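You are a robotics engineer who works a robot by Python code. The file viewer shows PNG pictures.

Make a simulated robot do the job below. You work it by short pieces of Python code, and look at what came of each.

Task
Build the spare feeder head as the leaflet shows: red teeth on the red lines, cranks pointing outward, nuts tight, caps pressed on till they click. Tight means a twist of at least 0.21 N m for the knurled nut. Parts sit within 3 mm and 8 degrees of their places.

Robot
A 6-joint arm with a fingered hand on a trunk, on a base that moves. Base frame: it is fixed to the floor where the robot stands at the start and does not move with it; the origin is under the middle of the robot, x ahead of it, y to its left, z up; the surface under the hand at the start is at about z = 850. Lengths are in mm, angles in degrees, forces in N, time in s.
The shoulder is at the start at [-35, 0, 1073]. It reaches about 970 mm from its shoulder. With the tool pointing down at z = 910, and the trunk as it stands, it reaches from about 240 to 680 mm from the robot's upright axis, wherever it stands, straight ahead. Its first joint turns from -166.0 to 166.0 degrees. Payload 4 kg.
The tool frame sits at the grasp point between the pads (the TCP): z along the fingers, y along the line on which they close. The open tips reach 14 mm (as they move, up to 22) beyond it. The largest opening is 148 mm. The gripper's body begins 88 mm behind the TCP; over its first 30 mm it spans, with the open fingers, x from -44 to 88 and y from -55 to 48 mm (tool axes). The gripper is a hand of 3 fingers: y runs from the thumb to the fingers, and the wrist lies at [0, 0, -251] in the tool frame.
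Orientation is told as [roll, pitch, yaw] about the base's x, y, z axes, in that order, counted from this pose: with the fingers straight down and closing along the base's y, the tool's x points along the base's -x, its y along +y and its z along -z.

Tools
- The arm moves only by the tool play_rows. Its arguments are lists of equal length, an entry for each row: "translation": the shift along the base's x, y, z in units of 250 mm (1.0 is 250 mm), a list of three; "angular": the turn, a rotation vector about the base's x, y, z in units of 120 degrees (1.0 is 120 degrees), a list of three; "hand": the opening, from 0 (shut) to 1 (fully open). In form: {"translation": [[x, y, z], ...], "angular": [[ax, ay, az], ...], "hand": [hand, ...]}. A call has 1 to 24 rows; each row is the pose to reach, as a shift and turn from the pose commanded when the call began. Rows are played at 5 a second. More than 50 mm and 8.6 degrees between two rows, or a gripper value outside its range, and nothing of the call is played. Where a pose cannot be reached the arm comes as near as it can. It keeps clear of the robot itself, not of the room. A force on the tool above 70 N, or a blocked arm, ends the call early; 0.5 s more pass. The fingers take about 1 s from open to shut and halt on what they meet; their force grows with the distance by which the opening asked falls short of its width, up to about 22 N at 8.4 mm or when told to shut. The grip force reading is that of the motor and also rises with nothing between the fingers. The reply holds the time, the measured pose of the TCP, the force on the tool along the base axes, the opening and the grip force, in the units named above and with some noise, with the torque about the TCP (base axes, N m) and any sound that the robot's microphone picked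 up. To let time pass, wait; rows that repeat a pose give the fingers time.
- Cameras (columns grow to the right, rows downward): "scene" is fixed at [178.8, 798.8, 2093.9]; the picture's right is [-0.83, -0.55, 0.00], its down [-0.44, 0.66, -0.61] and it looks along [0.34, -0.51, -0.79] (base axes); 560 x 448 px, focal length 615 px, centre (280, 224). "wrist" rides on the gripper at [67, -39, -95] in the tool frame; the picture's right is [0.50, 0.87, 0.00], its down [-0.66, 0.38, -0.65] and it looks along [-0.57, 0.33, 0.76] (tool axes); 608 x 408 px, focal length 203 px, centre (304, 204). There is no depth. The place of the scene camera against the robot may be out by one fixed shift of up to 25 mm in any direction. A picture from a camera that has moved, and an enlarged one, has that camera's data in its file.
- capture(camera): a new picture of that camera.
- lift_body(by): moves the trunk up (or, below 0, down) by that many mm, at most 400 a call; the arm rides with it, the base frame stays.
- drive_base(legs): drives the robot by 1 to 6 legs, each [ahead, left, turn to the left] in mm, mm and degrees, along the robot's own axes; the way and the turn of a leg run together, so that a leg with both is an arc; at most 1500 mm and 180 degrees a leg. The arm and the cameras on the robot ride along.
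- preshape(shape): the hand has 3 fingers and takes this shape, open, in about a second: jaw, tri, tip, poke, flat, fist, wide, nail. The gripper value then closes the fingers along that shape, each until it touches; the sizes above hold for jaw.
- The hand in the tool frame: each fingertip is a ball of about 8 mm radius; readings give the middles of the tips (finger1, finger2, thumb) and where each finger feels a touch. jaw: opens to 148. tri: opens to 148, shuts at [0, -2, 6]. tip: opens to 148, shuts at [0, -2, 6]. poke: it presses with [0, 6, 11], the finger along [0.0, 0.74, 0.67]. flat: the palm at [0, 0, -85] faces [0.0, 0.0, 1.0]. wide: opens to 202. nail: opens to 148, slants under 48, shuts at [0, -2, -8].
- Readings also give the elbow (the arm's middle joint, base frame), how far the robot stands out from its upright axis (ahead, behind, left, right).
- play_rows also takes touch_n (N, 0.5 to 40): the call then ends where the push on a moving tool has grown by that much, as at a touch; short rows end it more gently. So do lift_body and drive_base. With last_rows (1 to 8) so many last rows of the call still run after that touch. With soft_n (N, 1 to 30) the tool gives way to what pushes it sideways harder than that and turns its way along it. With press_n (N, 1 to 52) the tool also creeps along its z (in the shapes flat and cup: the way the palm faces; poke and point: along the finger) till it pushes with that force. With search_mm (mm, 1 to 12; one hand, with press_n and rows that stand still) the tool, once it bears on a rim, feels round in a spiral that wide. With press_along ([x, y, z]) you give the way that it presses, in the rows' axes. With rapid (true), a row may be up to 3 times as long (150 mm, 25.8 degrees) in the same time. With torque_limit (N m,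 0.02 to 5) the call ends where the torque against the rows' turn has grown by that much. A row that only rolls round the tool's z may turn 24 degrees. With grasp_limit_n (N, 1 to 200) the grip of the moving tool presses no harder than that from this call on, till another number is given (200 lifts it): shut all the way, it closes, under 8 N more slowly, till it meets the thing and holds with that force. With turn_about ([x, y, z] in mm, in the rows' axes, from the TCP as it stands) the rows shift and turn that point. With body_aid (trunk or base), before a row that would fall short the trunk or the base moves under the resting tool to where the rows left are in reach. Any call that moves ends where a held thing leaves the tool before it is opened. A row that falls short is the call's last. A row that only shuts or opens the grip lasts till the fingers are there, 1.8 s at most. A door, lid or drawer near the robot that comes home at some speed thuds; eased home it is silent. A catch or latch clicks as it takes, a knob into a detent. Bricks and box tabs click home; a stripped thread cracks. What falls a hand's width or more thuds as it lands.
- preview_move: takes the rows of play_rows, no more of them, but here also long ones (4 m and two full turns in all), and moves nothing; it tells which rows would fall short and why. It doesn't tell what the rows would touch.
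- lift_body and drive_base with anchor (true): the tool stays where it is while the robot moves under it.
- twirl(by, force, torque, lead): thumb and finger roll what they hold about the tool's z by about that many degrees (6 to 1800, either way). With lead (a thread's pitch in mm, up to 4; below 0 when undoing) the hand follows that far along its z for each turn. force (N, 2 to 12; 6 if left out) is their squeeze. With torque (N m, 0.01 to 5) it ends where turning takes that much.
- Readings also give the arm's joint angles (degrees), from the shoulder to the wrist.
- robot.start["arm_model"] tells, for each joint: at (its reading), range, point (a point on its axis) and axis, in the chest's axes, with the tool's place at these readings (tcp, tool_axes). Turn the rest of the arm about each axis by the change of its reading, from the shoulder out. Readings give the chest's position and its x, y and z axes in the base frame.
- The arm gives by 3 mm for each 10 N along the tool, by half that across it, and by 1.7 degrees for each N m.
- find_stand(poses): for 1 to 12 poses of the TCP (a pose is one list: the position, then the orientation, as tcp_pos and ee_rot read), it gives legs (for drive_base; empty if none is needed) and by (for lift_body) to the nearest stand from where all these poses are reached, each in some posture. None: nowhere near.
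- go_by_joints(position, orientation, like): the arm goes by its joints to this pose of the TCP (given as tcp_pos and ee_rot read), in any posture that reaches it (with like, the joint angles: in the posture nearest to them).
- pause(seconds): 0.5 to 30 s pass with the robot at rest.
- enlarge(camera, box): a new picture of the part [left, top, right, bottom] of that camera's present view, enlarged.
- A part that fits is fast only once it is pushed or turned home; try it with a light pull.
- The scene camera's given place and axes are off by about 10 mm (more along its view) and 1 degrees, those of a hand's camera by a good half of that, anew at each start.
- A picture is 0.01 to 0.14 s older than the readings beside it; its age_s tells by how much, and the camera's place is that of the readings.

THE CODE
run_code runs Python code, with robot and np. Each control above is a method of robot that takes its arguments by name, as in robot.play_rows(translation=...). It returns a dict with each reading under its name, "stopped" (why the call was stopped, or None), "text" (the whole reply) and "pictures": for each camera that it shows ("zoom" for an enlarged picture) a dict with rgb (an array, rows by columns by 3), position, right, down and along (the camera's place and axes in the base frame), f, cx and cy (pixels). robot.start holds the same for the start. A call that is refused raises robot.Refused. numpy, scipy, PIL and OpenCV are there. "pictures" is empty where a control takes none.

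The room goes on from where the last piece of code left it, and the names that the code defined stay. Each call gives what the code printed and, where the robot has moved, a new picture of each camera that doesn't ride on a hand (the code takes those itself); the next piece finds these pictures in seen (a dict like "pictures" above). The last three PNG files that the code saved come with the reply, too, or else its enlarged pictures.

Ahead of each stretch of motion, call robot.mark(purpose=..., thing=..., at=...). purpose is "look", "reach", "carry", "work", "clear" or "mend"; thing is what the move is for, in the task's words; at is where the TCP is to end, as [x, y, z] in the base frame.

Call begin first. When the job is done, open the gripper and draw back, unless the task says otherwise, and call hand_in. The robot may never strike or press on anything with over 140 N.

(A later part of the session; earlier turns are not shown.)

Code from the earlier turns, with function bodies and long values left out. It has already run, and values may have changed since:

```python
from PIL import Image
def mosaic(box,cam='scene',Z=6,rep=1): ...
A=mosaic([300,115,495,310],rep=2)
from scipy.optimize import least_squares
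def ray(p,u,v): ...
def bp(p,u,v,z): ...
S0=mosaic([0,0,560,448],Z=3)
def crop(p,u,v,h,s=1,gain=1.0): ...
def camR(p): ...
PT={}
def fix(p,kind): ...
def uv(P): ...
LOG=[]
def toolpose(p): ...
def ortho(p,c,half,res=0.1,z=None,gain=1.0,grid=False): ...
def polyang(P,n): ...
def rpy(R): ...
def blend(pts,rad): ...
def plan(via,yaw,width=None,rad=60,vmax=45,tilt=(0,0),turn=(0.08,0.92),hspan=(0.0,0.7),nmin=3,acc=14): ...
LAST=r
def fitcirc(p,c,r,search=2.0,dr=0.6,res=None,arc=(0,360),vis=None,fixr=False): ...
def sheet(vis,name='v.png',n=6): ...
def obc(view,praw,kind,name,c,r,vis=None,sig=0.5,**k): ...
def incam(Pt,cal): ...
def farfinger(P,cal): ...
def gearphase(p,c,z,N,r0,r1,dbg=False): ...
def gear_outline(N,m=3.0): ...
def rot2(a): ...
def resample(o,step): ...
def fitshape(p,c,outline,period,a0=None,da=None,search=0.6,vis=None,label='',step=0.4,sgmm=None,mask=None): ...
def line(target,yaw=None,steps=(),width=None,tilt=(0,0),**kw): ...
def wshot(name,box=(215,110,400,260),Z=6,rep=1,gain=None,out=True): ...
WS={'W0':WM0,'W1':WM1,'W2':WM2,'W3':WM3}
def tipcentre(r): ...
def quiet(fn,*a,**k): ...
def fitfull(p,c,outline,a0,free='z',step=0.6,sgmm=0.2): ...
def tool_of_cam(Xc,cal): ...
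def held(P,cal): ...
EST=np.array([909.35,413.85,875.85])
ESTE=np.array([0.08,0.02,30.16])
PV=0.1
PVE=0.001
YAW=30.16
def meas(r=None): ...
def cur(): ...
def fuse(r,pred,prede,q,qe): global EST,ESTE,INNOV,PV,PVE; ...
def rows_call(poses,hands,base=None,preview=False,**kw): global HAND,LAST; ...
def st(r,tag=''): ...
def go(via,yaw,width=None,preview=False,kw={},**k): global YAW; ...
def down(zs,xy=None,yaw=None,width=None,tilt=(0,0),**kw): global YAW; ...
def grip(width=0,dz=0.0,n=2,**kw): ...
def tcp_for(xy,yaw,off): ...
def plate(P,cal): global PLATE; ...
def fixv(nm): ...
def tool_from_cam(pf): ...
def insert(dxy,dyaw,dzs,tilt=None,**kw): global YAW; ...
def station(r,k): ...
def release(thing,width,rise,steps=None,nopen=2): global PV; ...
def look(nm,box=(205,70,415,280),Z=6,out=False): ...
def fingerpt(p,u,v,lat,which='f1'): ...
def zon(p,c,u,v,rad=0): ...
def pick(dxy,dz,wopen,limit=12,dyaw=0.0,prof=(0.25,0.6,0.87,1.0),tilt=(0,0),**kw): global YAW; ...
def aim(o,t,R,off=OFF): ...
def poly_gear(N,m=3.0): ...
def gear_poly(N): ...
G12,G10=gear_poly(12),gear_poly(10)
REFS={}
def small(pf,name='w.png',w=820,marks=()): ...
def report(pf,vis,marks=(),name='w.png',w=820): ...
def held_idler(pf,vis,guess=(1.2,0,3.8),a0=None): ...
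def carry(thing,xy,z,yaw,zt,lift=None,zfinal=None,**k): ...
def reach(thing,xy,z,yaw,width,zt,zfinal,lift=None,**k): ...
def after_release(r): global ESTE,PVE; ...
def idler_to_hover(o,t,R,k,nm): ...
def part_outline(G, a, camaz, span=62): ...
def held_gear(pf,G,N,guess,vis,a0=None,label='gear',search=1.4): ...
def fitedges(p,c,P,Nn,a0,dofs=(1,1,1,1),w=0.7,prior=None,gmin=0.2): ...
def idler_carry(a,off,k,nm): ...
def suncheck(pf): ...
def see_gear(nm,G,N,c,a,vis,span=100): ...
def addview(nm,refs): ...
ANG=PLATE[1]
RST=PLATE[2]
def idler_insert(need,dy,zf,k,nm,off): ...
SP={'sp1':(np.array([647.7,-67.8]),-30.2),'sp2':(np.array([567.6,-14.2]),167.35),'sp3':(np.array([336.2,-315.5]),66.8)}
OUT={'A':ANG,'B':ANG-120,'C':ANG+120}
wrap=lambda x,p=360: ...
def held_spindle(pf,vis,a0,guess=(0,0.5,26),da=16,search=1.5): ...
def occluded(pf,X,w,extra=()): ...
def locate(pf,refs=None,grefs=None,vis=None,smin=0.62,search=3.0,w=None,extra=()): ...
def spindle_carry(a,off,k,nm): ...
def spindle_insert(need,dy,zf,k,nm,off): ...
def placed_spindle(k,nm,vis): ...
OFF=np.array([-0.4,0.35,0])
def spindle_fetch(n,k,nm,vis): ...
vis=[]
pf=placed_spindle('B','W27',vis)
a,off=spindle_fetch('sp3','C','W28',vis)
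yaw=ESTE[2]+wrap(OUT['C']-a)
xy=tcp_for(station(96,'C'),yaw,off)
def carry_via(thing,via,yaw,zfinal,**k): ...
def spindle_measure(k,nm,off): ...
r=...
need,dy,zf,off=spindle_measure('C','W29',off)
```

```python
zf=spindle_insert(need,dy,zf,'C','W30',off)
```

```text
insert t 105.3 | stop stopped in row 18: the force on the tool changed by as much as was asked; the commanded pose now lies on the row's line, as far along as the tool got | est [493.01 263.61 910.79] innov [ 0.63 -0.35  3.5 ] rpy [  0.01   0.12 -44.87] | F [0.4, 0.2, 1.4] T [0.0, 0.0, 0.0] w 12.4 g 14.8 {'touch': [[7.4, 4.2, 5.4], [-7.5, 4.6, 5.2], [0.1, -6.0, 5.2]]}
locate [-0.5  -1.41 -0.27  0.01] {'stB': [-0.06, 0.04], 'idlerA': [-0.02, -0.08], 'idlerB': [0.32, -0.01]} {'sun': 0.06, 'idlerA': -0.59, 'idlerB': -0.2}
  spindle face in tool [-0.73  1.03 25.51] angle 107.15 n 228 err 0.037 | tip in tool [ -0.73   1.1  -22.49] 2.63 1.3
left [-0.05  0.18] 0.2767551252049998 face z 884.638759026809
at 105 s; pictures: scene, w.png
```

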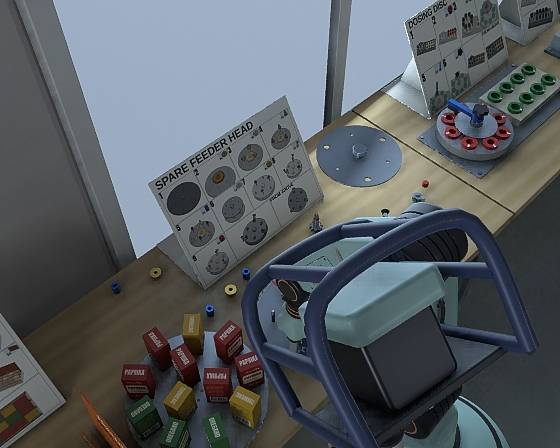

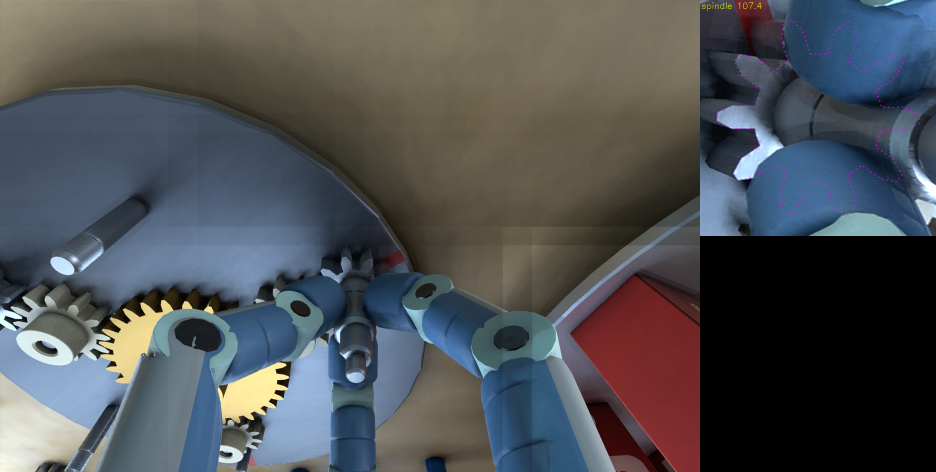

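```python
r=release('spindle gear',28,46,steps=[0.08,0.3,0.6,0.87,1.0]);after_release(r)
vis=[];pf=placed_spindle('C','W31',vis)
def spindle_fetch(n,k,nm,vis,zt=975):
    c,a=SP[n];gy=ANG-30-wrap(OUT[k]-a)
    r=reach('spindle gear',tcp_for(c,gy,OFF),930,gy,30,zt,886,rad=60)
    o,a,t,R=see_gear(nm+'a',G10,10,c,a,vis)
    assert np.abs(aim(o,t,R,OFF)).max()<4 and abs(t[2]-o[2]-70)<4
    r=pick(aim(o,t,R,OFF),-(t[2]-o[2]-26),26,limit=15,prof=(0.18,0.45,0.72,0.91,1.0))
    pf,t,R=look(nm+'b');o,a,off,tip=held_spindle(pf,vis,a);assert 10<r['width']<17
    return a,off
a,off=spindle_fetch('sp1','A','W32',vis);report(pf,vis,name='w0.png',w=600)
yaw=ESTE[2]+wrap(OUT['A']-a);xy=tcp_for(station(96,'A'),yaw,off);REFS.pop('pinA')
r=carry_via('spindle gear',[np.r_[EST[:2],970],np.r_[xy,975],np.r_[xy,910+off[2]]],yaw,885.3+off[2],rad=50)
need,dy,zf,off=spindle_measure('A','W33',off)
```

```text
release t 107.8 | stop None | est [492.95 263.23 955.41] innov [-0.08 -0.49 -1.75] rpy [  0.04   0.13 -44.84] | F [-0.2, -0.9, 0.8] T [-0.02, -0.01, 0.0] w 29.5 g 0.1 
locate [-1.39 -2.64  0.14 -0.06] {'pinA': [-0.02, -0.03], 'stB': [-0.0, -0.03], 'idlerB': [0.27, 0.02], 'idlerC': [-0.08, 0.2]} {'sun': 0.08, 'idlerA': -0.55, 'idlerB': -0.18, 'idlerC': 0.29}
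placed C [ -0.2   -0.05 885.2 ] tooth off line by -0.19
13 rows; every row is in reach
go 13 rows t 110.9 | stop None | est [645.98 -67.2  929.76] innov [-1.38  0.48 -0.27] rpy [ -0.09  -0.21 -60.21] | F [-0.3, 0.0, 0.6] T [0.0, 0.01, 0.0] w 30.8 g 0.0 
W32a [647.02 -67.52 859.  ] angle -29.86 score 0.86 | fit [647.31 -67.69 858.37 -29.89] 397 0.023 aim [ 1.08 -0.5 ] depth 71.06
pick t 113.4 | stop None | est [646.72 -68.16 884.41] innov [-0.65 -0.87 -0.55] rpy [ -0.04  -0.2  -60.21] | F [-0.3, -0.6, -0.2] T [-0.01, 0.01, -0.04] w 9.7 g 14.9 {'mean force': [-0.06, -0.13, 0.11], 'touch': [[6.7, 4.7, 5.1], [-6.9, 4.7, 6.2], [0.6, -6.4, 6.2]]}
   >> mean force: [-0.06, -0.13, 0.11]
   tips [[11.4, 6.8, 6.7], [-12.0, 6.7, 5.2], [-0.1, -11.7, 5.4]] (array([-0.28,  1.23]), np.float64(12.935198598182039))
  spindle face in tool [ 0.38 -1.33 24.24] angle -36.56 n 187 err 0.111 | tip in tool [  0.71  -0.95 -23.76] 2.51 0.94
Traceback (most recent call last):
  File "code57", line 12, in <module>
    a,off=spindle_fetch('sp1','A','W32',vis);report(pf,vis,name='w0.png',w=600)
          ~~~~~~~~~~~~~^^^^^^^^^^^^^^^^^^^^^
  File "code57", line 10, in spindle_fetch
    pf,t,R=look(nm+'b');o,a,off,tip=held_spindle(pf,vis,a);assert 10<r['width']<17
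                                                                  ^^^^^^^^^^^^^^^^
AssertionError
at 113 s; pictures: scene, 774_zoom.png, 775_zoom.png, 776_zoom.png
```

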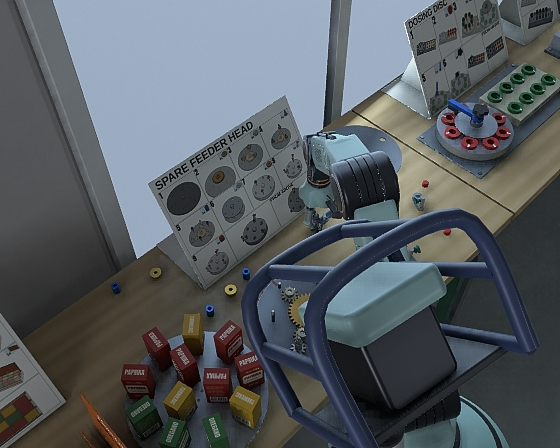

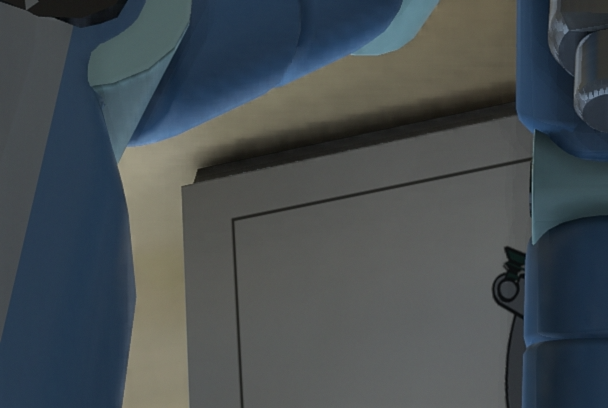

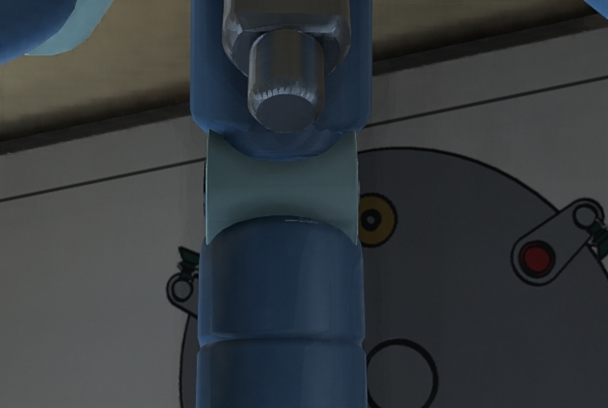

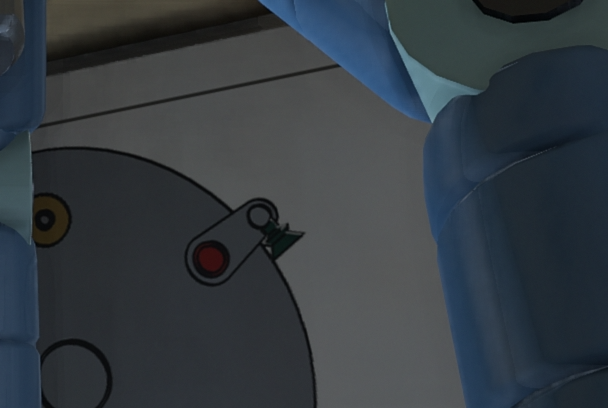

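```python
pf=fix(WS['W32b'],'wrist');vis=[]
o,a,off,tip=held_spindle(pf,vis,-29.9,guess=(-0.4,0.6,26),da=3,search=0.5)
q=dict(pf);q['rgb']=pf['rgb'][380:1000,380:900];report(q,vis,w=520)
```

```text
spindle face in tool [-0.73  0.84 26.52] angle -31.07 n 201 err 0.035 | tip in tool [ -1.5    0.41 -21.48] 2.59 0.94
at 113 s; pictures: w.png
```

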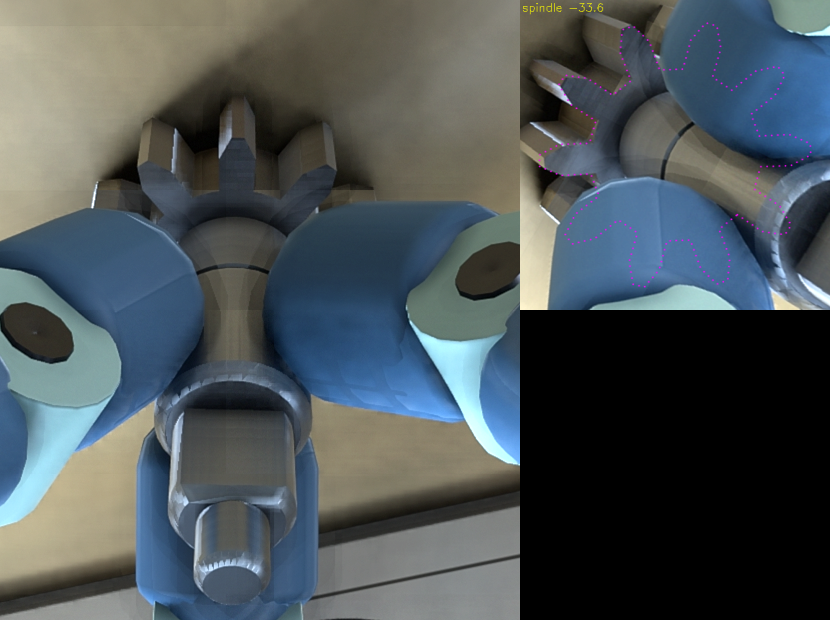

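```python
yaw=ESTE[2]+wrap(OUT['A']-a);xy=tcp_for(station(96,'A'),yaw,off);REFS.pop('pinA',None)
r=carry_via('spindle gear',[np.r_[EST[:2],970],np.r_[xy,975],np.r_[xy,910+off[2]]],yaw,885.3+off[2],rad=50)
need,dy,zf,off=spindle_measure('A','W33',off)
```

```text
11 rows; every row is in reach
go 11 rows t 116.1 | stop None | est [615.99 149.48 936.68] innov [ 0.83 -0.35  0.22] rpy [  0.25   0.13 -41.68] | F [-0.1, 0.0, -1.1] T [0.0, -0.01, 0.0] w 9.8 g 15.0 {'touch': [[7.7, 4.9, 6.3], [-7.0, 4.8, 5.9], [0.7, -6.6, 5.7]]}
locate [ 0.41 -0.3  -0.37 -0.07] {'stA': [0.05, -0.0], 'stC': [-0.01, 0.02], 'idlerA': [-0.1, -0.04]} {'idlerA': -0.53}
  spindle face in tool [-0.74  0.84 26.35] angle -13.03 n 217 err 0.048 | tip in tool [ -1.28   0.39 -21.66] 2.63 1.08
need [-0.92  0.08] 0.45584176406882193 face z 910.3051505026596
at 116 s; pictures: scene, w.png
```

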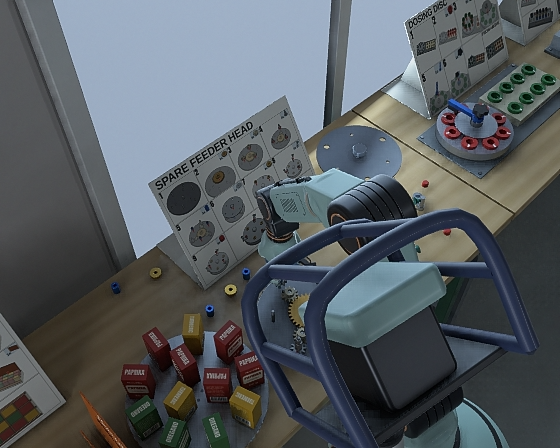

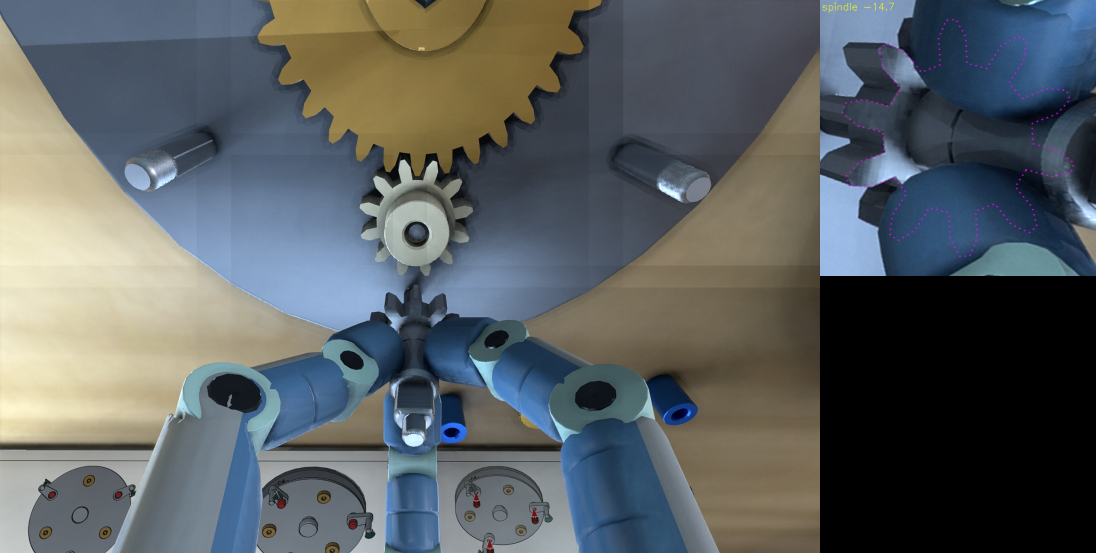

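```python
zf=spindle_insert(need,dy+0.3,zf,'A','W34',off)
```

```text
insert t 120.6 | stop stopped in row 18: the force on the tool changed by as much as was asked; the commanded pose now lies on the row's line, as far along as the tool got | est [616.12 149.48 910.64] innov [ 1.08 -0.13  3.47] rpy [  0.01  -0.05 -40.95] | F [1.0, 0.7, 1.4] T [-0.04, 0.0, 0.02] w 9.7 g 15.3 {'touch': [[4.9, 5.4, 5.9], [-8.1, 5.0, 6.2], [0.1, -6.8, 6.2]]}
locate [-0.17 -0.25  0.21  0.  ] {'stA': [0.01, -0.0], 'stC': [0.02, -0.0], 'idlerA': [-0.09, 0.02]} {'idlerA': -0.27}
  spindle face in tool [-0.6   0.81 25.66] angle -14.77 n 199 err 0.033 | tip in tool [ -0.68   0.7  -22.34] 2.61 1.1
left [-0.22  0.27] 2.1944614159914977 face z 884.8989353532774
at 121 s; pictures: scene, w.png
```

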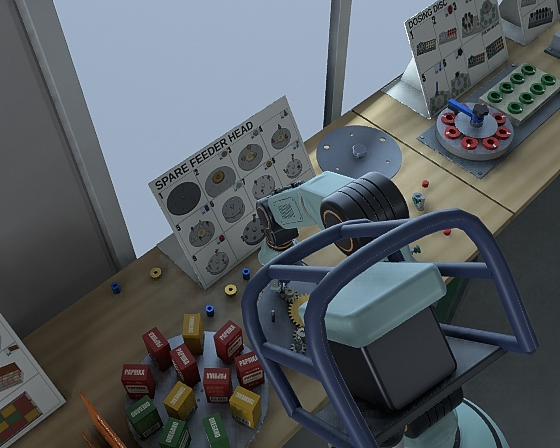

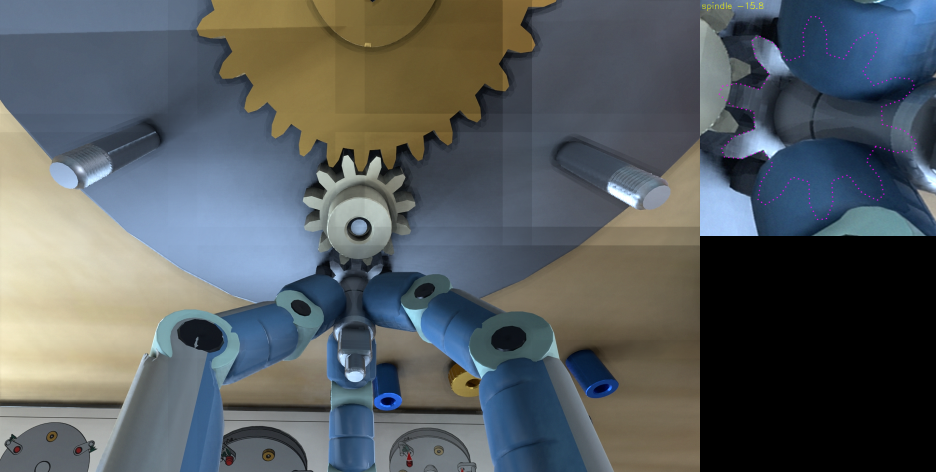

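```python
r=release('spindle gear',28,46,steps=[0.08,0.3,0.6,0.87,1.0]);after_release(r)
vis=[];pf=placed_spindle('A','W35',vis)
OFF=np.array([-0.45,0.65,0])
def see_round(nm,c,r0,vis,r_in=None,dr=0.35):
    pf2,t,R=look(nm);v=[];o,rr,s=fitcirc(pf2,c,r0,search=4,dr=dr,vis=v);vis.append(v[0])
    extra=fitcirc(pf2,o,r_in,search=0.8,dr=0.4) if r_in else ''
    print(nm,o,round(rr,2),round(s,2),extra,'aim',aim(o,t,R,OFF),'depth',round(t[2]-o[2],2));return o,rr,t,R,pf2
c=np.r_[PT['s3'][:2],875.0];print(c)
r=reach('blue spacer',tcp_for(c[:2],10,OFF),902,10,30,960,874,rad=35,turn=(0.05,0.8))
o,rr,t,R,pf2=see_round('W36',c,8.8,vis,4.9);report(pf2,vis,w=600)
```

```text
release t 123.1 | stop None | est [615.46 149.68 956.57] innov [-0.84  0.26 -0.09] rpy [  0.02  -0.05 -40.97] | F [-0.9, -0.5, 0.4] T [-0.01, -0.03, 0.0] w 28.5 g 0.2 
locate [ 0.73  0.37 -0.62  0.01] {'stA': [0.02, -0.02], 'stC': [0.03, -0.0], 'idlerA': [-0.15, 0.04]} {'idlerA': -0.3}
placed A [ -0.12  -0.13 885.2 ] tooth off line by -2.0
[709.14 155.4  875.  ]
11 rows; every row is in reach
go 11 rows t 125.6 | stop None | est [708.35 155.56 901.16] innov [-0.74  1.44 -1.36] rpy [0.   0.09 9.96] | F [-0.5, -0.2, -0.8] T [0.03, -0.01, -0.02] w 29.3 g 0.1 
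W36 [709.47 156.39 875.  ] 8.69 1.21 (array([709.46, 156.37, 875.  ]), np.float64(5.14836764485338), np.float64(1.0705592111832454)) aim [ 1.42 -0.46] depth 26.03
at 126 s; pictures: scene, w.png
```

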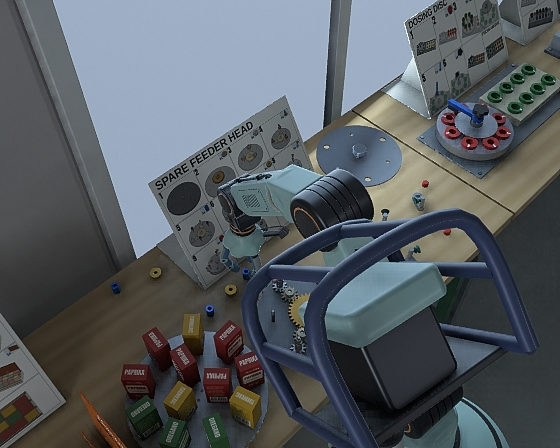

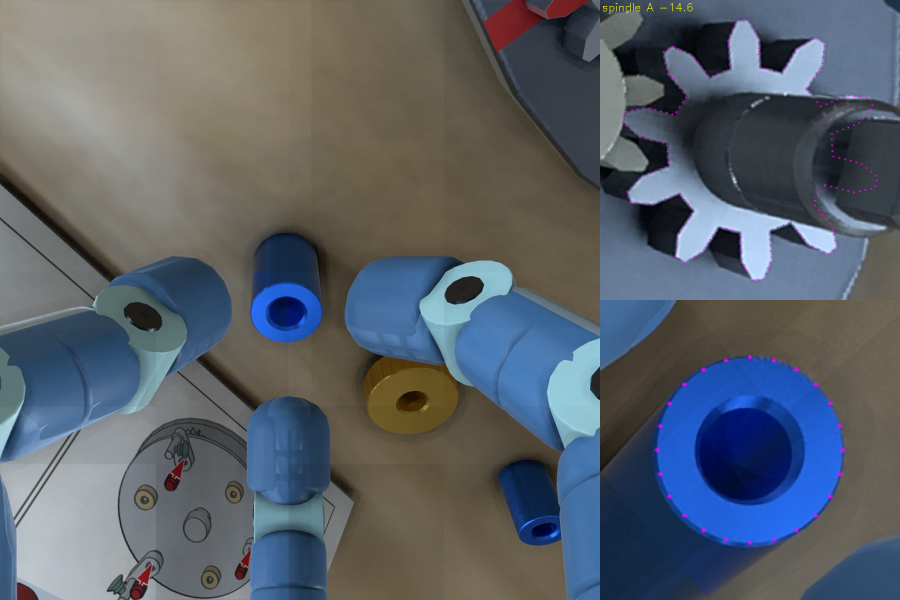

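```python
def held_round(pf,vis,r_out,r_in,z0,label=''):
    t,R=tool_from_cam(pf);c=t+R@np.r_[OFF[:2],z0]
    o,rr,s=fitcirc(pf,c,r_in,search=2.2,dr=0.2);o2,r2,s2=fitcirc(pf,o,r_out,search=0.6,dr=0.15,vis=vis)
    T=tipcentre(LAST)[0]
    # slide along the ray: weigh depth guess, apparent size and the tips' middle
    p0=pf['position'];m=0.5*(o+o2)
    def f(k):
        X=R.T@(p0+(m-p0)*k[0]-t);return np.r_[(X[2]-z0)/0.9,(k[0]*r2-r_out)/r_out/0.008,(k[0]*rr-r_in)/r_in/0.01,(X[:2]-(T+[0,-0.45]))/0.7]
    k=least_squares(f,[1.0]).x[0];X=p0+(m-p0)*k
    print('  %s bore'%label,R.T@(o-t),round(rr,2),round(s,2),'rim',R.T@(o2-t),round(r2,2),round(s2,2),'tips',T,'->',R.T@(X-t));return X,R.T@(X-t)
def spacer_measure(k,nm,z0):
    pf,t,R=look(nm,box=(90,0,520,290),Z=5);vis=[];pf=locate(pf);o,off=held_round(pf,vis,8.7,5.15,z0,'spacer')
    need=station(RST,k)-o[:2];print('need',need,'top z',o[2]);report(pf,vis,w=700);return need,o[2],off
r=pick(aim(o,t,R,OFF),-(t[2]-o[2]+1),28,limit=12)
pf,t,R=look('W37');vis=[];o,off=held_round(pf,vis,8.7,5.15,-1,'spacer')
assert 11<r['width']<20 and r['grasp_force']>8
yaw=15;xy=tcp_for(station(RST,'a'),yaw,off);STA=REFS.pop('stA')
r=carry_via('blue spacer',[np.r_[EST[:2],965],np.r_[xy,985],np.r_[xy,949.5+off[2]]],yaw,900.3+off[2],rad=45)
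need,zt,off=spacer_measure('a','W38',off[2]);REFS['stA']=STA
```

```text
pick t 127.8 | stop None | est [709.72 154.58 874.26] innov [-0.11 -1.23  0.3 ] rpy [0.04 0.02 9.93] | F [-0.6, -0.3, 0.1] T [0.0, 0.01, 0.0] w 14.4 g 12.3 {'mean force': [0.1, 0.06, 0.23], 'touch': [[8.0, 5.4, 5.6], [-6.4, 3.5, 6.1], [0.0, -7.7, 4.9]]}
   >> mean force: [0.1, 0.06, 0.23]
   tips [[13.0, 7.2, 5.0], [-11.9, 7.1, 6.1], [0.1, -13.6, 4.7]] (array([0.58, 0.5 ]), np.float64(14.112654876046154))
  spacer bore [-0.08  0.19 -1.  ] 5.18 0.95 rim [-0.07  0.19 -1.  ] 8.73 0.97 tips [0.58 0.5 ] -> [ 0.2   0.02 -1.37]
10 rows; every row is in reach
go 10 rows t 130.3 | stop None | est [547.02  91.01 948.44] innov [-1.36 -0.05  0.43] rpy [-0.1  -0.08 14.98] | F [-0.1, -0.8, 0.4] T [0.02, -0.02, 0.01] w 14.1 g 12.3 {'touch': [[7.7, 4.7, 5.4], [-7.3, 5.3, 6.0], [-0.2, -7.6, 4.5]]}
locate [-0.26 -0.76 -1.09 -0.03] {'stB': [-0.0, -0.05], 'stC': [0.01, 0.02], 'tipB': [-0.39, -0.06], 'idlerB': [0.22, 0.2]} {'sun': -0.0, 'idlerB': -0.2}
  spacer bore [ 0.4   0.76 -1.37] 4.88 0.82 rim [ 0.43  0.32 -1.37] 8.92 0.85 tips [0.58 0.5 ] -> [ 0.39  0.56 -1.34]
need [ 2.01 -0.12] top z 949.3305161916182
at 130 s; pictures: scene, w.png
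```

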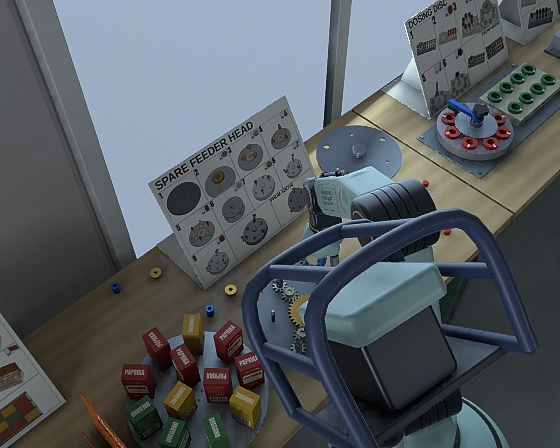

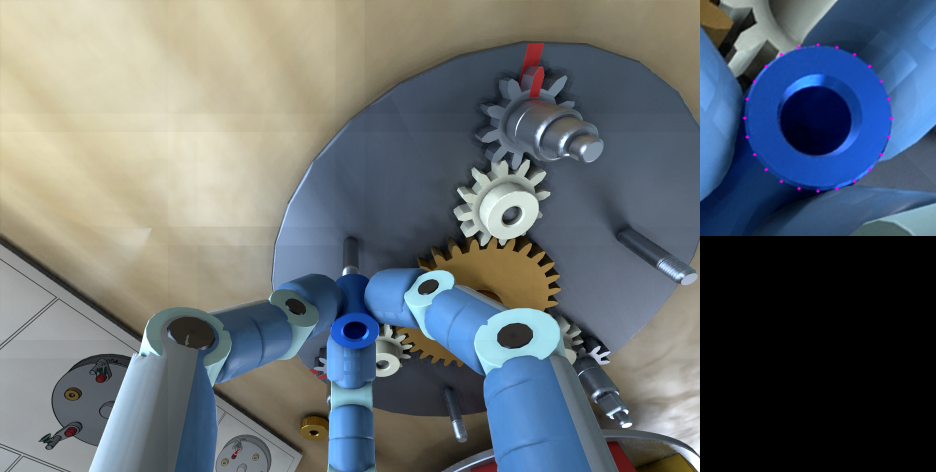

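```python
def spacer_insert(need,zt):
    h=zt-900.3;st_=np.array([1.5,1.5,1.5,1.5,2,3.5,5,5,5,5,5,4,3,2,1.5,1.2,1,1,1,1,1]);st_[:2]+=(h-49)/2;z0=EST[2]
    r=insert(need,0,st_,tilt=(0,0),touch_n=5);print('went down',z0-EST[2],'of',h);return abs(z0-EST[2]-h)<2.5
ok=spacer_insert(np.array([1.9,0.05]),zt)
pf,t,R=look('W39',box=(130,40,480,280),Z=3);report(pf,[],w=600)
```

```text
insert t 134.8 | stop stopped in row 20: the force on the tool changed by as much as was asked; the commanded pose now lies on the row's line, as far along as the tool got | est [549.34  91.1  899.73] innov [0.42 0.08 4.52] rpy [-0.05 -0.05 14.97] | F [-1.1, -0.9, 2.0] T [0.04, 0.01, 0.01] w 12.7 g 12.1 {'touch': [[8.1, 5.3, 5.5], [-6.8, 5.9, 5.9], [0.0, -6.4, 4.5]]}
went down 48.70995224338537 of 49.03051619161829
at 135 s; pictures: scene, w.png
```

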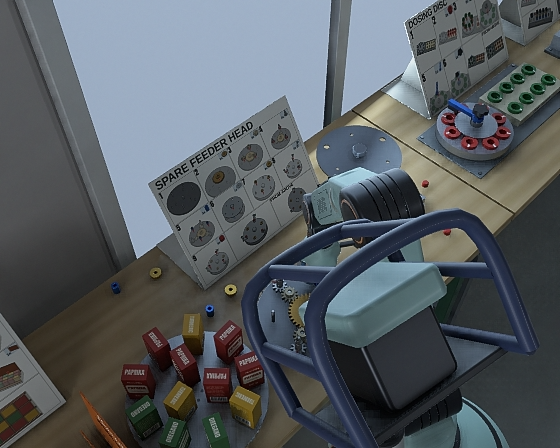

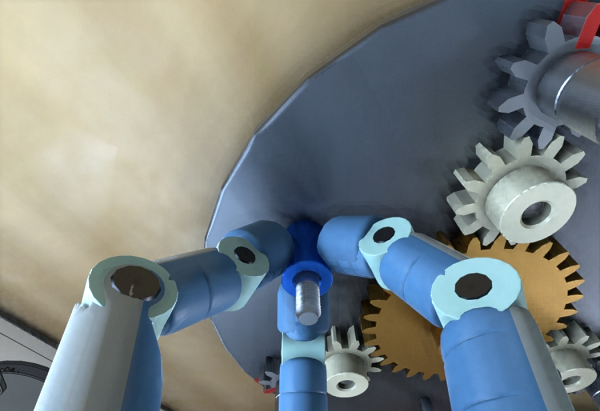

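```python
OFF=np.array([-0.1,0.5,0])
r=release('blue spacer',28,44,steps=[0.08,0.3,0.6,0.87,1.0]);after_release(r)
vis=[];c=np.r_[PT['s2'][:2],875.0]
r=reach('blue spacer',tcp_for(c[:2],15,OFF),902,15,29,975,874,rad=45)
o,rr,t,R,pf2=see_round('W40',c,8.7,vis,5.1);report(pf2,vis,w=500,name='w0.png')
assert np.abs(aim(o,t,R,OFF)).max()<3.5 and abs(rr-8.7)<0.3
r=pick(aim(o,t,R,OFF),-(t[2]-o[2]+1),28,limit=12)
pf,t,R=look('W41');o,off=held_round(pf,[],8.7,5.15,-1,'spacer')
assert 9<r['width']<20 and r['grasp_force']>8
yaw=17;xy=tcp_for(station(RST,'c'),yaw,off);STA=REFS.pop('stC')
r=carry_via('blue spacer',[np.r_[EST[:2],970],np.r_[xy,980],np.r_[xy,949.5+off[2]]],yaw,900.3+off[2],rad=45)
need,zt,off=spacer_measure('c','W42',off[2]);REFS['stC']=STA
```

```text
release t 137.2 | stop None | est [549.11  90.7  943.36] innov [-0.28 -0.52 -0.47] rpy [-0.07 -0.1  14.96] | F [0.5, 0.1, 0.0] T [-0.01, -0.01, 0.02] w 27.0 g 0.1 
12 rows; every row is in reach
go 12 rows t 140.0 | stop None | est [720.83 285.18 901.34] innov [ 0.73  1.5  -0.81] rpy [-0.07 -0.04 14.99] | F [0.2, 1.1, 0.1] T [0.0, 0.0, 0.01] w 27.7 g 0.1 
W40 [721.73 285.82 875.  ] 8.95 1.27 (array([721.53, 285.62, 875.  ]), np.float64(4.3478634661853786), np.float64(1.0495552954702074)) aim [ 0.71 -0.06] depth 25.92
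pick t 142.5 | stop None | est [721.14 284.95 873.89] innov [-0.84 -0.34 -1.09] rpy [ 0.19  0.08 15.01] | F [-0.5, -0.7, -0.8] T [-0.02, 0.02, -0.01] w 11.6 g 8.0 {'mean force': [-0.07, 0.21, 0.03], 'touch': [[9.0, 5.5, 5.8], [-6.8, 3.1, 6.1], [1.5, -8.6, 5.9]]}
   >> mean force: [-0.07, 0.21, 0.03]
   tips [[13.0, 8.6, 6.2], [-11.7, 6.5, 6.5], [-0.3, -13.8, 6.3]] (array([1.26, 0.42]), np.float64(14.309511646177791))
  spacer bore [-0.05  1.15 -1.  ] 5.21 0.78 rim [-0.02  1.11 -1.  ] 8.81 0.93 tips [1.26 0.42] -> [ 0.8   0.6  -2.13]
Traceback (most recent call last):
  File "code64", line 10, in <module>
    assert 9<r['width']<20 and r['grasp_force']>8
           ^^^^^^^^^^^^^^^^^^^^^^^^^^^^^^^^^^^^^^
AssertionError
at 143 s; pictures: scene, w0.png
```

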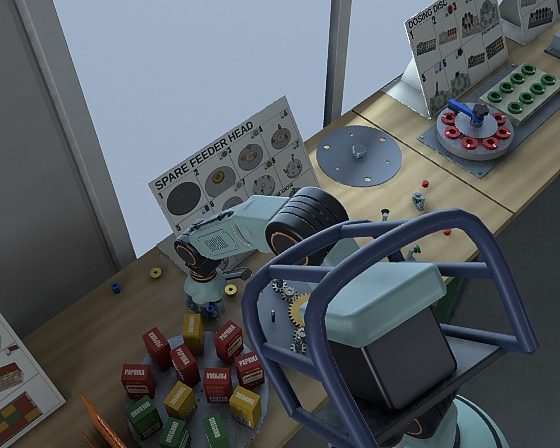

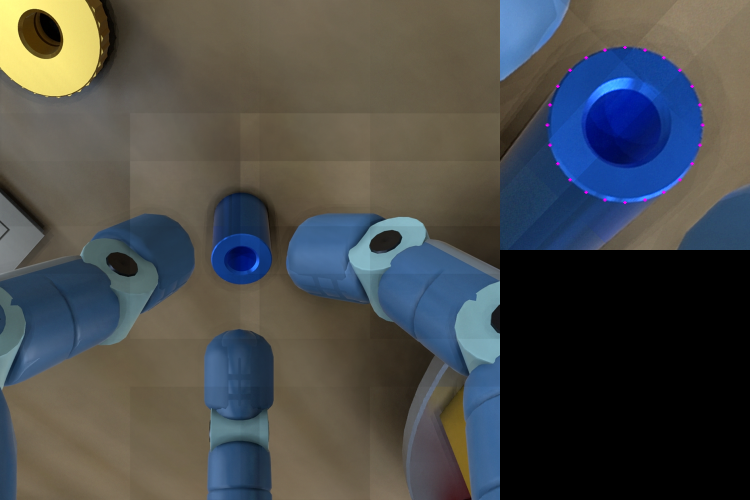

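```python
yaw=17;xy=tcp_for(station(RST,'c'),yaw,off);STA=REFS.pop('stC')
r=carry_via('blue spacer',[np.r_[EST[:2],970],np.r_[xy,980],np.r_[xy,949.5+off[2]]],yaw,900.3+off[2],rad=45)
need,zt,off=spacer_measure('c','W42',off[2]);REFS['stC']=STA
```

```text
10 rows; every row is in reach
go 10 rows t 144.8 | stop None | est [581.2  230.82 948.05] innov [ 1.36 -1.77  1.  ] rpy [-0.04  0.15 17.1 ] | F [-0.2, 0.2, -0.4] T [0.02, -0.01, 0.0] w 11.8 g 11.7 {'touch': [[9.2, 3.7, 4.8], [-6.7, 4.3, 5.5], [1.4, -7.8, 5.9]]}
locate [-0.19 -0.07 -0.24 -0.05] {'tipC': [-0.05, -0.05], 'tipA': [-0.03, -0.05], 'sun': [0.22, -0.23], 'idlerA': [-0.0, 0.11], 'idlerC': [-0.05, 0.29]} {'sun': 0.08, 'idlerA': -0.21, 'idlerC': 0.25}
  spacer bore [ 0.72  0.46 -2.13] 5.17 0.83 rim [ 1.08  0.15 -2.13] 8.91 1.0 tips [1.16 0.37] -> [ 1.56 -0.11 -3.03]
need [-0.35  2.75] top z 950.6076517259725
at 145 s; pictures: scene, w.png
```

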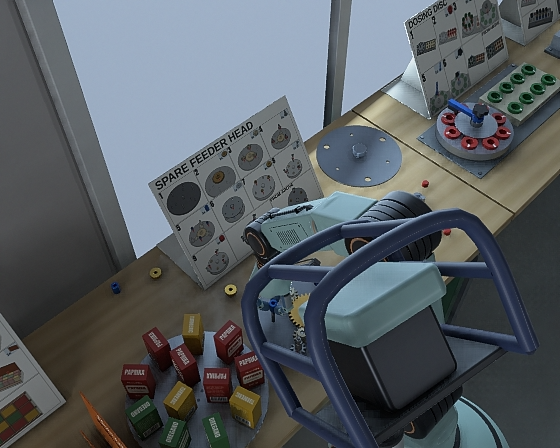

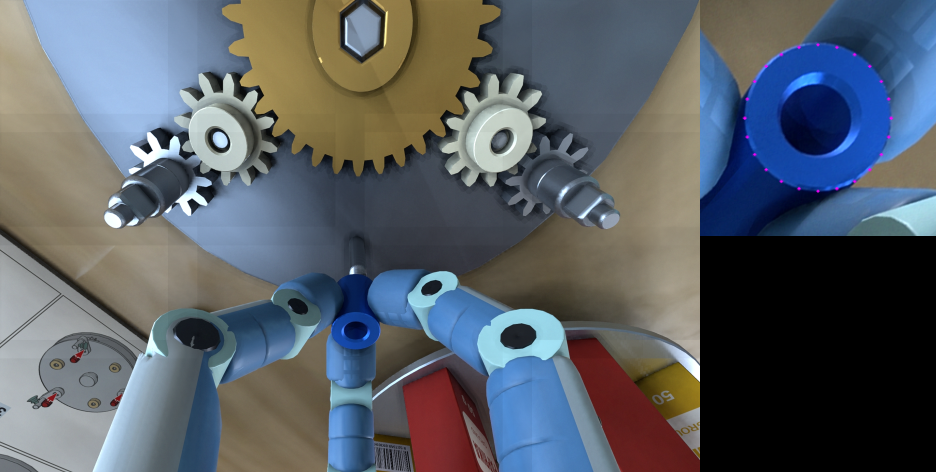

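```python
ok=spacer_insert(np.array([-0.8,2.2]),949.7)
pf,t,R=look('W43',box=(130,40,480,280),Z=3);report(pf,[],w=500)
```

```text
insert t 149.4 | stop stopped in row 20: the force on the tool changed by as much as was asked; the commanded pose now lies on the row's line, as far along as the tool got | est [580.8  232.74 898.12] innov [ 0.41 -0.28  3.66] rpy [-0.09  0.14 17.13] | F [0.5, -0.2, 1.5] T [0.01, 0.0, -0.01] w 13.3 g 12.1 {'touch': [[10.6, 4.4, 5.5], [-7.4, 4.5, 5.3], [1.2, -7.8, 6.4]]}
went down 49.936950521750646 of 49.40000000000009
at 149 s; pictures: scene, w.png
```

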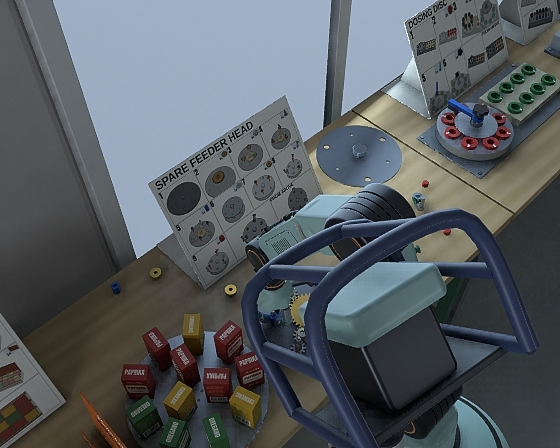

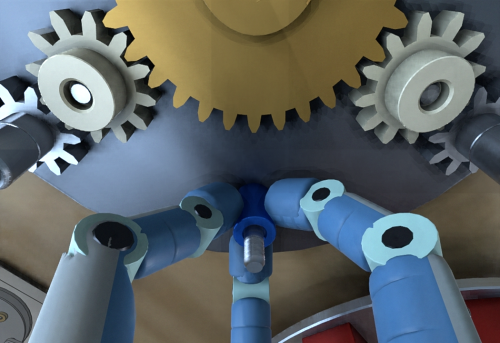

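```python
d=np.array([47,135]);tb=station(RST,'b')-d
pr=go([np.r_[EST[:2],985],np.r_[tb+[40,10],985],np.r_[tb,965],np.r_[tb,899]],17,preview=True,rad=40)
pr2=go([np.r_[EST[:2],1035]],17,preview=True)
assert 'every row' in pr['text'] and 'every row' in pr2['text']
def drive(legs,**kw):
    global LAST,EST,ESTE,PV,PVE,YAW,INNOV
    r=robot.drive_base(legs=legs,**kw);LAST=r;LOG.append(r['text']);t,e=meas(r);e[2]=ESTE[2]+wrap(e[2]-ESTE[2]);EST,ESTE,PV,PVE=t,e,np.full(3,0.4),0.003;YAW=e[2];INNOV=np.zeros(3)
    st(r,'drive');print('   base',r['robot x, y, heading'],'chest',r['chest position']);return r
r=release('blue spacer',29,135,steps=[0.03,0.12,0.3,0.55,0.78,0.93,1.0]);after_release(r)
c=np.r_[PT['s1'][:2],875.0];print(c)
robot.mark(purpose='reach',thing='blue spacer',at=[float(c[0]),float(c[1]),874])
r=drive([[46,135,0]])
B3=mosaic([70,250,230,350],Z=4);Image.fromarray(np.clip(B3['rgb']*1.5,0,255).astype(np.uint8)).save('w.png')
```

```text
13 rows; would fall short: row 10, 11, 12, 13 (row 10: joint 6 at its end (1 is at the shoulder); short by 22.0 mm and 1.0 degrees; another posture of the arm reaches the last pose; with body_aid the robot looks for a place from which the rows are in reach)
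7 rows; every row is in reach
Traceback (most recent call last):
  File "code67", line 5, in <module>
    assert 'every row' in pr['text'] and 'every row' in pr2['text']
           ^^^^^^^^^^^^^^^^^^^^^^^^^^^^^^^^^^^^^^^^^^^^^^^^^^^^^^^^
AssertionError
at 149 s; pictures: scene
```

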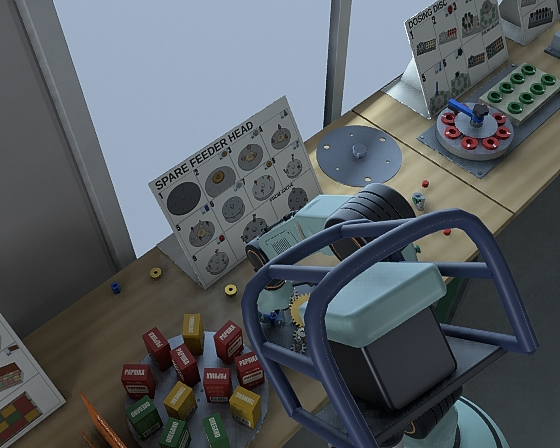

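```python
pr=go([np.r_[EST[:2],985],np.r_[tb+[40,10],985],np.r_[tb,965],np.r_[tb,899]],-13,preview=True,rad=40)
assert 'every row' in pr['text']
def drive(legs,**kw):
    global LAST,EST,ESTE,PV,PVE,YAW,INNOV
    r=robot.drive_base(legs=legs,**kw);LAST=r;LOG.append(r['text']);t,e=meas(r);e[2]=ESTE[2]+wrap(e[2]-ESTE[2]);EST,ESTE,PV,PVE=t,e,np.full(3,0.4),0.003;YAW=e[2];INNOV=np.zeros(3)
    st(r,'drive');print('   base',r['robot x, y, heading'],'chest',r['chest position']);return r
r=release('blue spacer',29,135,steps=[0.03,0.12,0.3,0.55,0.78,0.93,1.0]);after_release(r)
c=np.r_[PT['s1'][:2],875.0];print(c)
robot.mark(purpose='reach',thing='blue spacer',at=[float(c[0]),float(c[1]),874])
r=drive([[46,135,0]])
B3=mosaic([70,250,230,350],Z=4);print(fitcirc(fix(B3,'scene'),c,8.8,search=3));Image.fromarray(np.clip(B3['rgb']*1.5,0,255).astype(np.uint8)).save('w.png')
```

```text
13 rows; every row is in reach
release t 152.2 | stop None | est [ 580.21  233.33 1033.8 ] innov [-0.71  0.72  0.84] rpy [-0.12  0.15 17.07] | F [0.0, -0.8, -0.1] T [0.01, 0.01, -0.02] w 29.4 g 0.0 
[946.14 356.94 875.  ]
drive t 154.1 | stop None | est [ 626.77  366.74 1033.87] innov [0. 0. 0.] rpy [-0.07  0.17 17.09] | F [-0.1, 0.2, 0.1] T [0.03, 0.0, 0.02] w 29.4 g 0.1 
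   base [309.0, 438.3, -0.3] chest [242.3, 438.2, 1078.1]
(array([946.59, 356.74, 875.  ]), np.float64(8.917290374191783), np.float64(0.87184653347284))
at 154 s; pictures: scene, w.png
```

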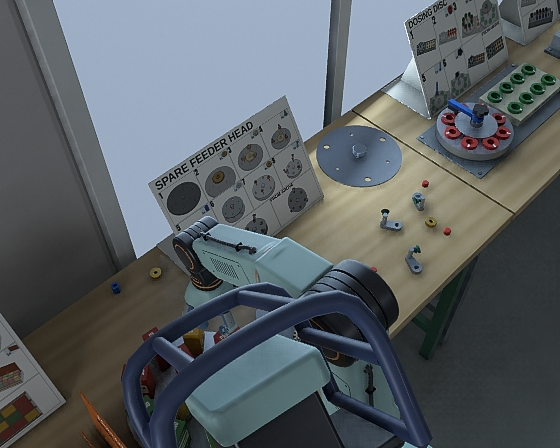

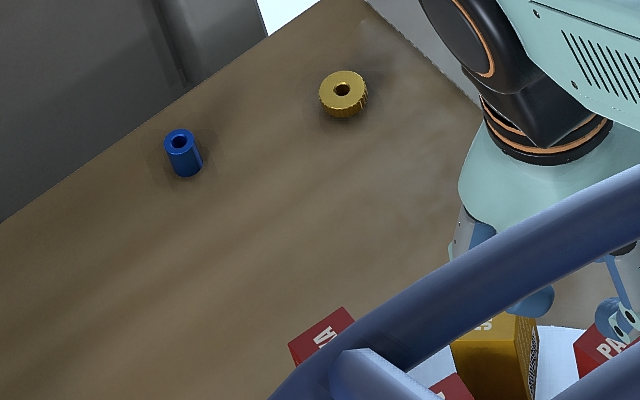

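```python
S0f=fix(S0,'scene');W1f=fixv('W1');W0f=fixv('W0')
def vline(views):
    A_=[];b_=[]
    for p,u,v in views:
        o,d=ray(p,u,v);n=np.array([-d[1],d[0]]);n/=np.linalg.norm(n);A_.append(n);b_.append(n@o[:2])
    return np.linalg.lstsq(np.array(A_),np.array(b_),rcond=None)[0]
for name,vw in dict(window_edge=[(S0f,410,775),(S0f,160,0),(W1f,593,1183),(W1f,567,1320)],pillar_edge=[(S0f,345,805),(S0f,28,0),(W1f,702,1060),(W1f,672,1320)]).items():
    X=vline(vw);print(name,X,uv(np.r_[X,0]))
print(uv(c),uv(bp(S0f,470,740,850)))
```

```text
window_edge [1030.88  216.82] [961.71 429.94   0.  ]
pillar_edge [1046.76  282.52] [963.33 497.51   0.  ]
[849.24 548.97 875.  ] [888.73 400.25 850.  ]
at 154 s; pictures: none, as the robot has not moved
```

```python
OFF=np.array([0.3,0.4,0]);vis=[];c=np.array([947.3,357.2,875]);xy=tcp_for(c[:2],-8,OFF)
via=[[810,360,1034],np.r_[xy,965],np.r_[xy,902]]
pr=go(via,-8,29,preview=True,rad=60);assert 'every row' in pr['text']
r=go(via,-8,29,rad=60)
o,rr,t,R,pf2=see_round('W44',c,8.8,vis,5.1);report(pf2,vis,w=500,name='w0.png')
assert np.abs(aim(o,t,R,OFF)).max()<3.9 and abs(rr-8.8)<0.4
r=pick(aim(o,t,R,OFF),-(t[2]-o[2]+1),28,limit=12)
pf,t,R=look('W45');o,off=held_round(pf,[],8.8,5.15,-1.2,'spacer')
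assert 9<r['width']<20 and r['grasp_force']>6
yaw=-13;xy=tcp_for(station(RST,'b'),yaw,off);STA=REFS.pop('stB')
r=carry_via('blue spacer',[np.r_[EST[:2],975],[790,305,1010],np.r_[xy+[15,0],990],np.r_[xy,949.5+off[2]]],yaw,900.3+off[2],rad=60)
need,zt,off=spacer_measure('b','W46',-1.2);REFS['stB']=STA
```

```text
13 rows; every row is in reach
go 13 rows t 157.1 | stop None | est [948.67 357.34 900.86] innov [ 1.27  0.65 -1.27] rpy [ 0.01 -0.09 -7.97] | F [-1.4, 0.5, 0.3] T [0.04, 0.0, 0.0] w 29.4 g 0.0 
W44 [948.68 358.01 875.  ] 8.93 1.3 (array([948.96, 358.08, 875.  ]), np.float64(5.190922919055165), np.float64(0.8434513035077643)) aim [ 0.49 -0.01] depth 25.42
pick t 159.5 | stop None | est [949.09 357.11 874.62] innov [-0.15 -0.45  0.35] rpy [ 0.03 -0.07 -7.92] | F [-0.1, 0.5, -0.2] T [-0.01, 0.04, -0.05] w 13.9 g 12.2 {'mean force': [-0.14, -0.18, 0.65], 'touch': [[9.4, 4.6, 5.0], [-6.8, 5.7, 5.2], [-0.1, -5.7, 4.1]]}
   >> mean force: [-0.14, -0.18, 0.65]
   tips [[12.7, 7.4, 5.3], [-12.9, 6.7, 5.1], [0.3, -10.4, 4.9]] (array([0.01, 3.02]), np.float64(13.424135870156102))
  spacer bore [ 0.03  2.38 -1.2 ] 5.09 0.86 rim [ 0.56  2.29 -1.2 ] 8.93 0.99 tips [0.01 3.02] -> [ 0.36  2.29 -1.29]
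19 rows; every row is in reach
go 19 rows t 163.7 | stop None | est [439.95 186.25 948.2 ] innov [-1.1  -0.46 -0.02] rpy [ -0.08   0.06 -12.88] | F [-0.7, -0.5, -1.2] T [0.0, -0.01, -0.01] w 13.6 g 12.3 {'touch': [[7.0, 5.7, 4.7], [-8.4, 5.1, 4.2], [0.1, -6.4, 5.3]]}
locate [ 0.97  0.18 -0.38 -0.  ] {'tipB': [-0.31, -0.11], 'tipC': [-0.01, 0.0], 'idlerB': [0.47, 0.11]} {'idlerA': -0.58, 'idlerB': -0.31}
  spacer bore [-0.22  2.71 -1.2 ] 5.16 0.81 rim [ 0.06  2.53 -1.2 ] 8.96 0.88 tips [0.65 3.52] -> [ 0.67  2.12 -2.22]
need [0.59 0.03] top z 949.8123293213076
at 164 s; pictures: scene, w0.png, w.png
```

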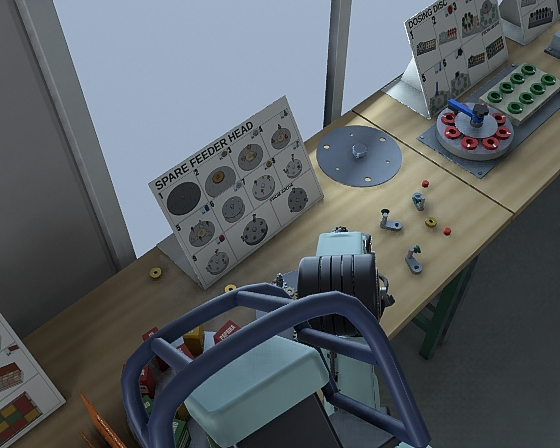

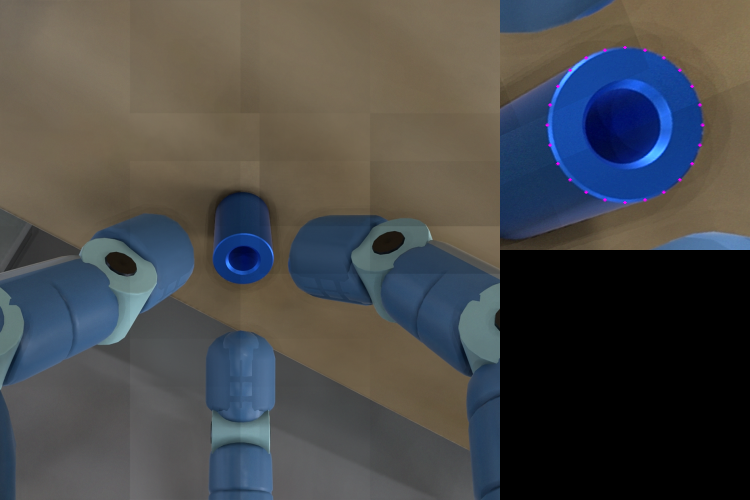

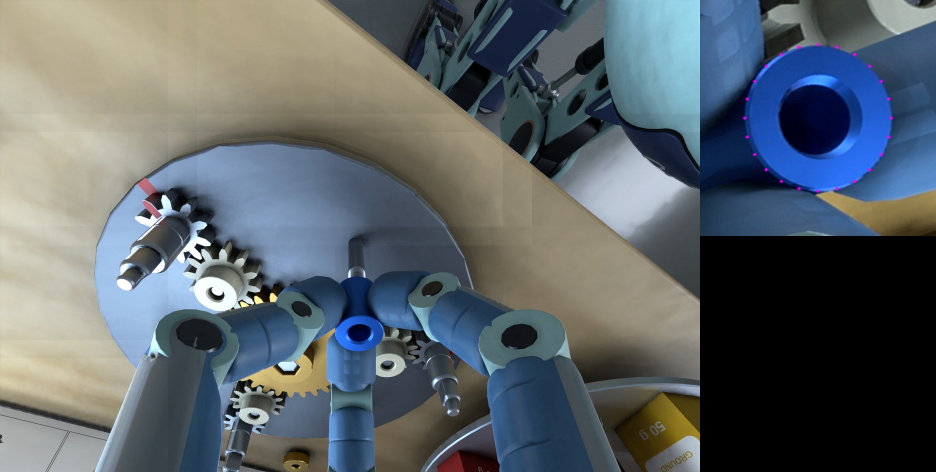

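```python
ok=spacer_insert(np.array([0.2,-0.1]),949.1)
pf,t,R=look('W47',box=(130,40,480,280),Z=3);report(pf,[],w=500,name='w0.png')
Af=fix(A,'scene');vis=[];ZC=854.3;H={}
for n,(u,v,rr) in dict(H1=(495.5,145,8.5),H2=(407,384,8.5),H3=(159,189,8.5),h1=(225,320,4.6),h2=(527,279,4.6),h3=(310,116,4.6)).items():
    H[n]=fitcirc(Af,bp(Af,u,v,ZC),rr,search=1.5,vis=vis)[:2]
CC=np.mean([h[0] for h in H.values()],0);print('cover centre',CC)
for n,h in H.items(): d=h[0]-CC;print(n,round(h[1],2),np.hypot(*d[:2]).round(2),np.degrees(np.arctan2(d[1],d[0])).round(2))
zk=zon(Af,CC,358,199);print('knob top',zk,fitcirc(Af,np.r_[CC[:2],zk],19,search=1.5,dr=1.5))
print('rim',np.linalg.norm(bp(Af,97,238,ZC)-CC))
k=crop(A,358,220,60,5,1.3);Image.fromarray(k).save('w.png')
for nm,(u,v,rad) in dict(lowerlip=(355,249,19.5),neckfoot=(352,258,12)).items(): print(nm,zon(Af,CC,u,v,rad))
```

```text
insert t 168.5 | stop stopped in row 21: the force on the tool changed by as much as was asked; the commanded pose now lies on the row's line, as far along as the tool got | est [439.48 186.58 898.28] innov [-0.88  0.68  3.09] rpy [ -0.07   0.07 -12.81] | F [0.2, 0.1, 1.1] T [-0.02, -0.02, 0.0] w 12.7 g 11.8 {'touch': [[7.1, 7.4, 4.6], [-8.0, 6.8, 5.0], [0.2, -6.2, 4.5]]}
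went down 49.911949187997834 of 48.80000000000007
cover centre [ 680.46 -357.94  854.3 ]
H1 8.58 96.31 -106.65
H2 8.55 96.46 133.27
H3 8.57 96.16 13.29
h1 4.62 83.75 73.34
h2 4.58 83.64 -166.7
h3 4.64 83.89 -46.72
knob top 879.1509000597964 (array([ 680.34, -358.25,  879.15]), np.float64(18.543823597567247), np.float64(0.8653838881351147))
rim 121.59132600635483
lowerlip 865.7711637010957
neckfoot 852.2129134484637
at 168 s; pictures: scene, w0.png, w.png
```

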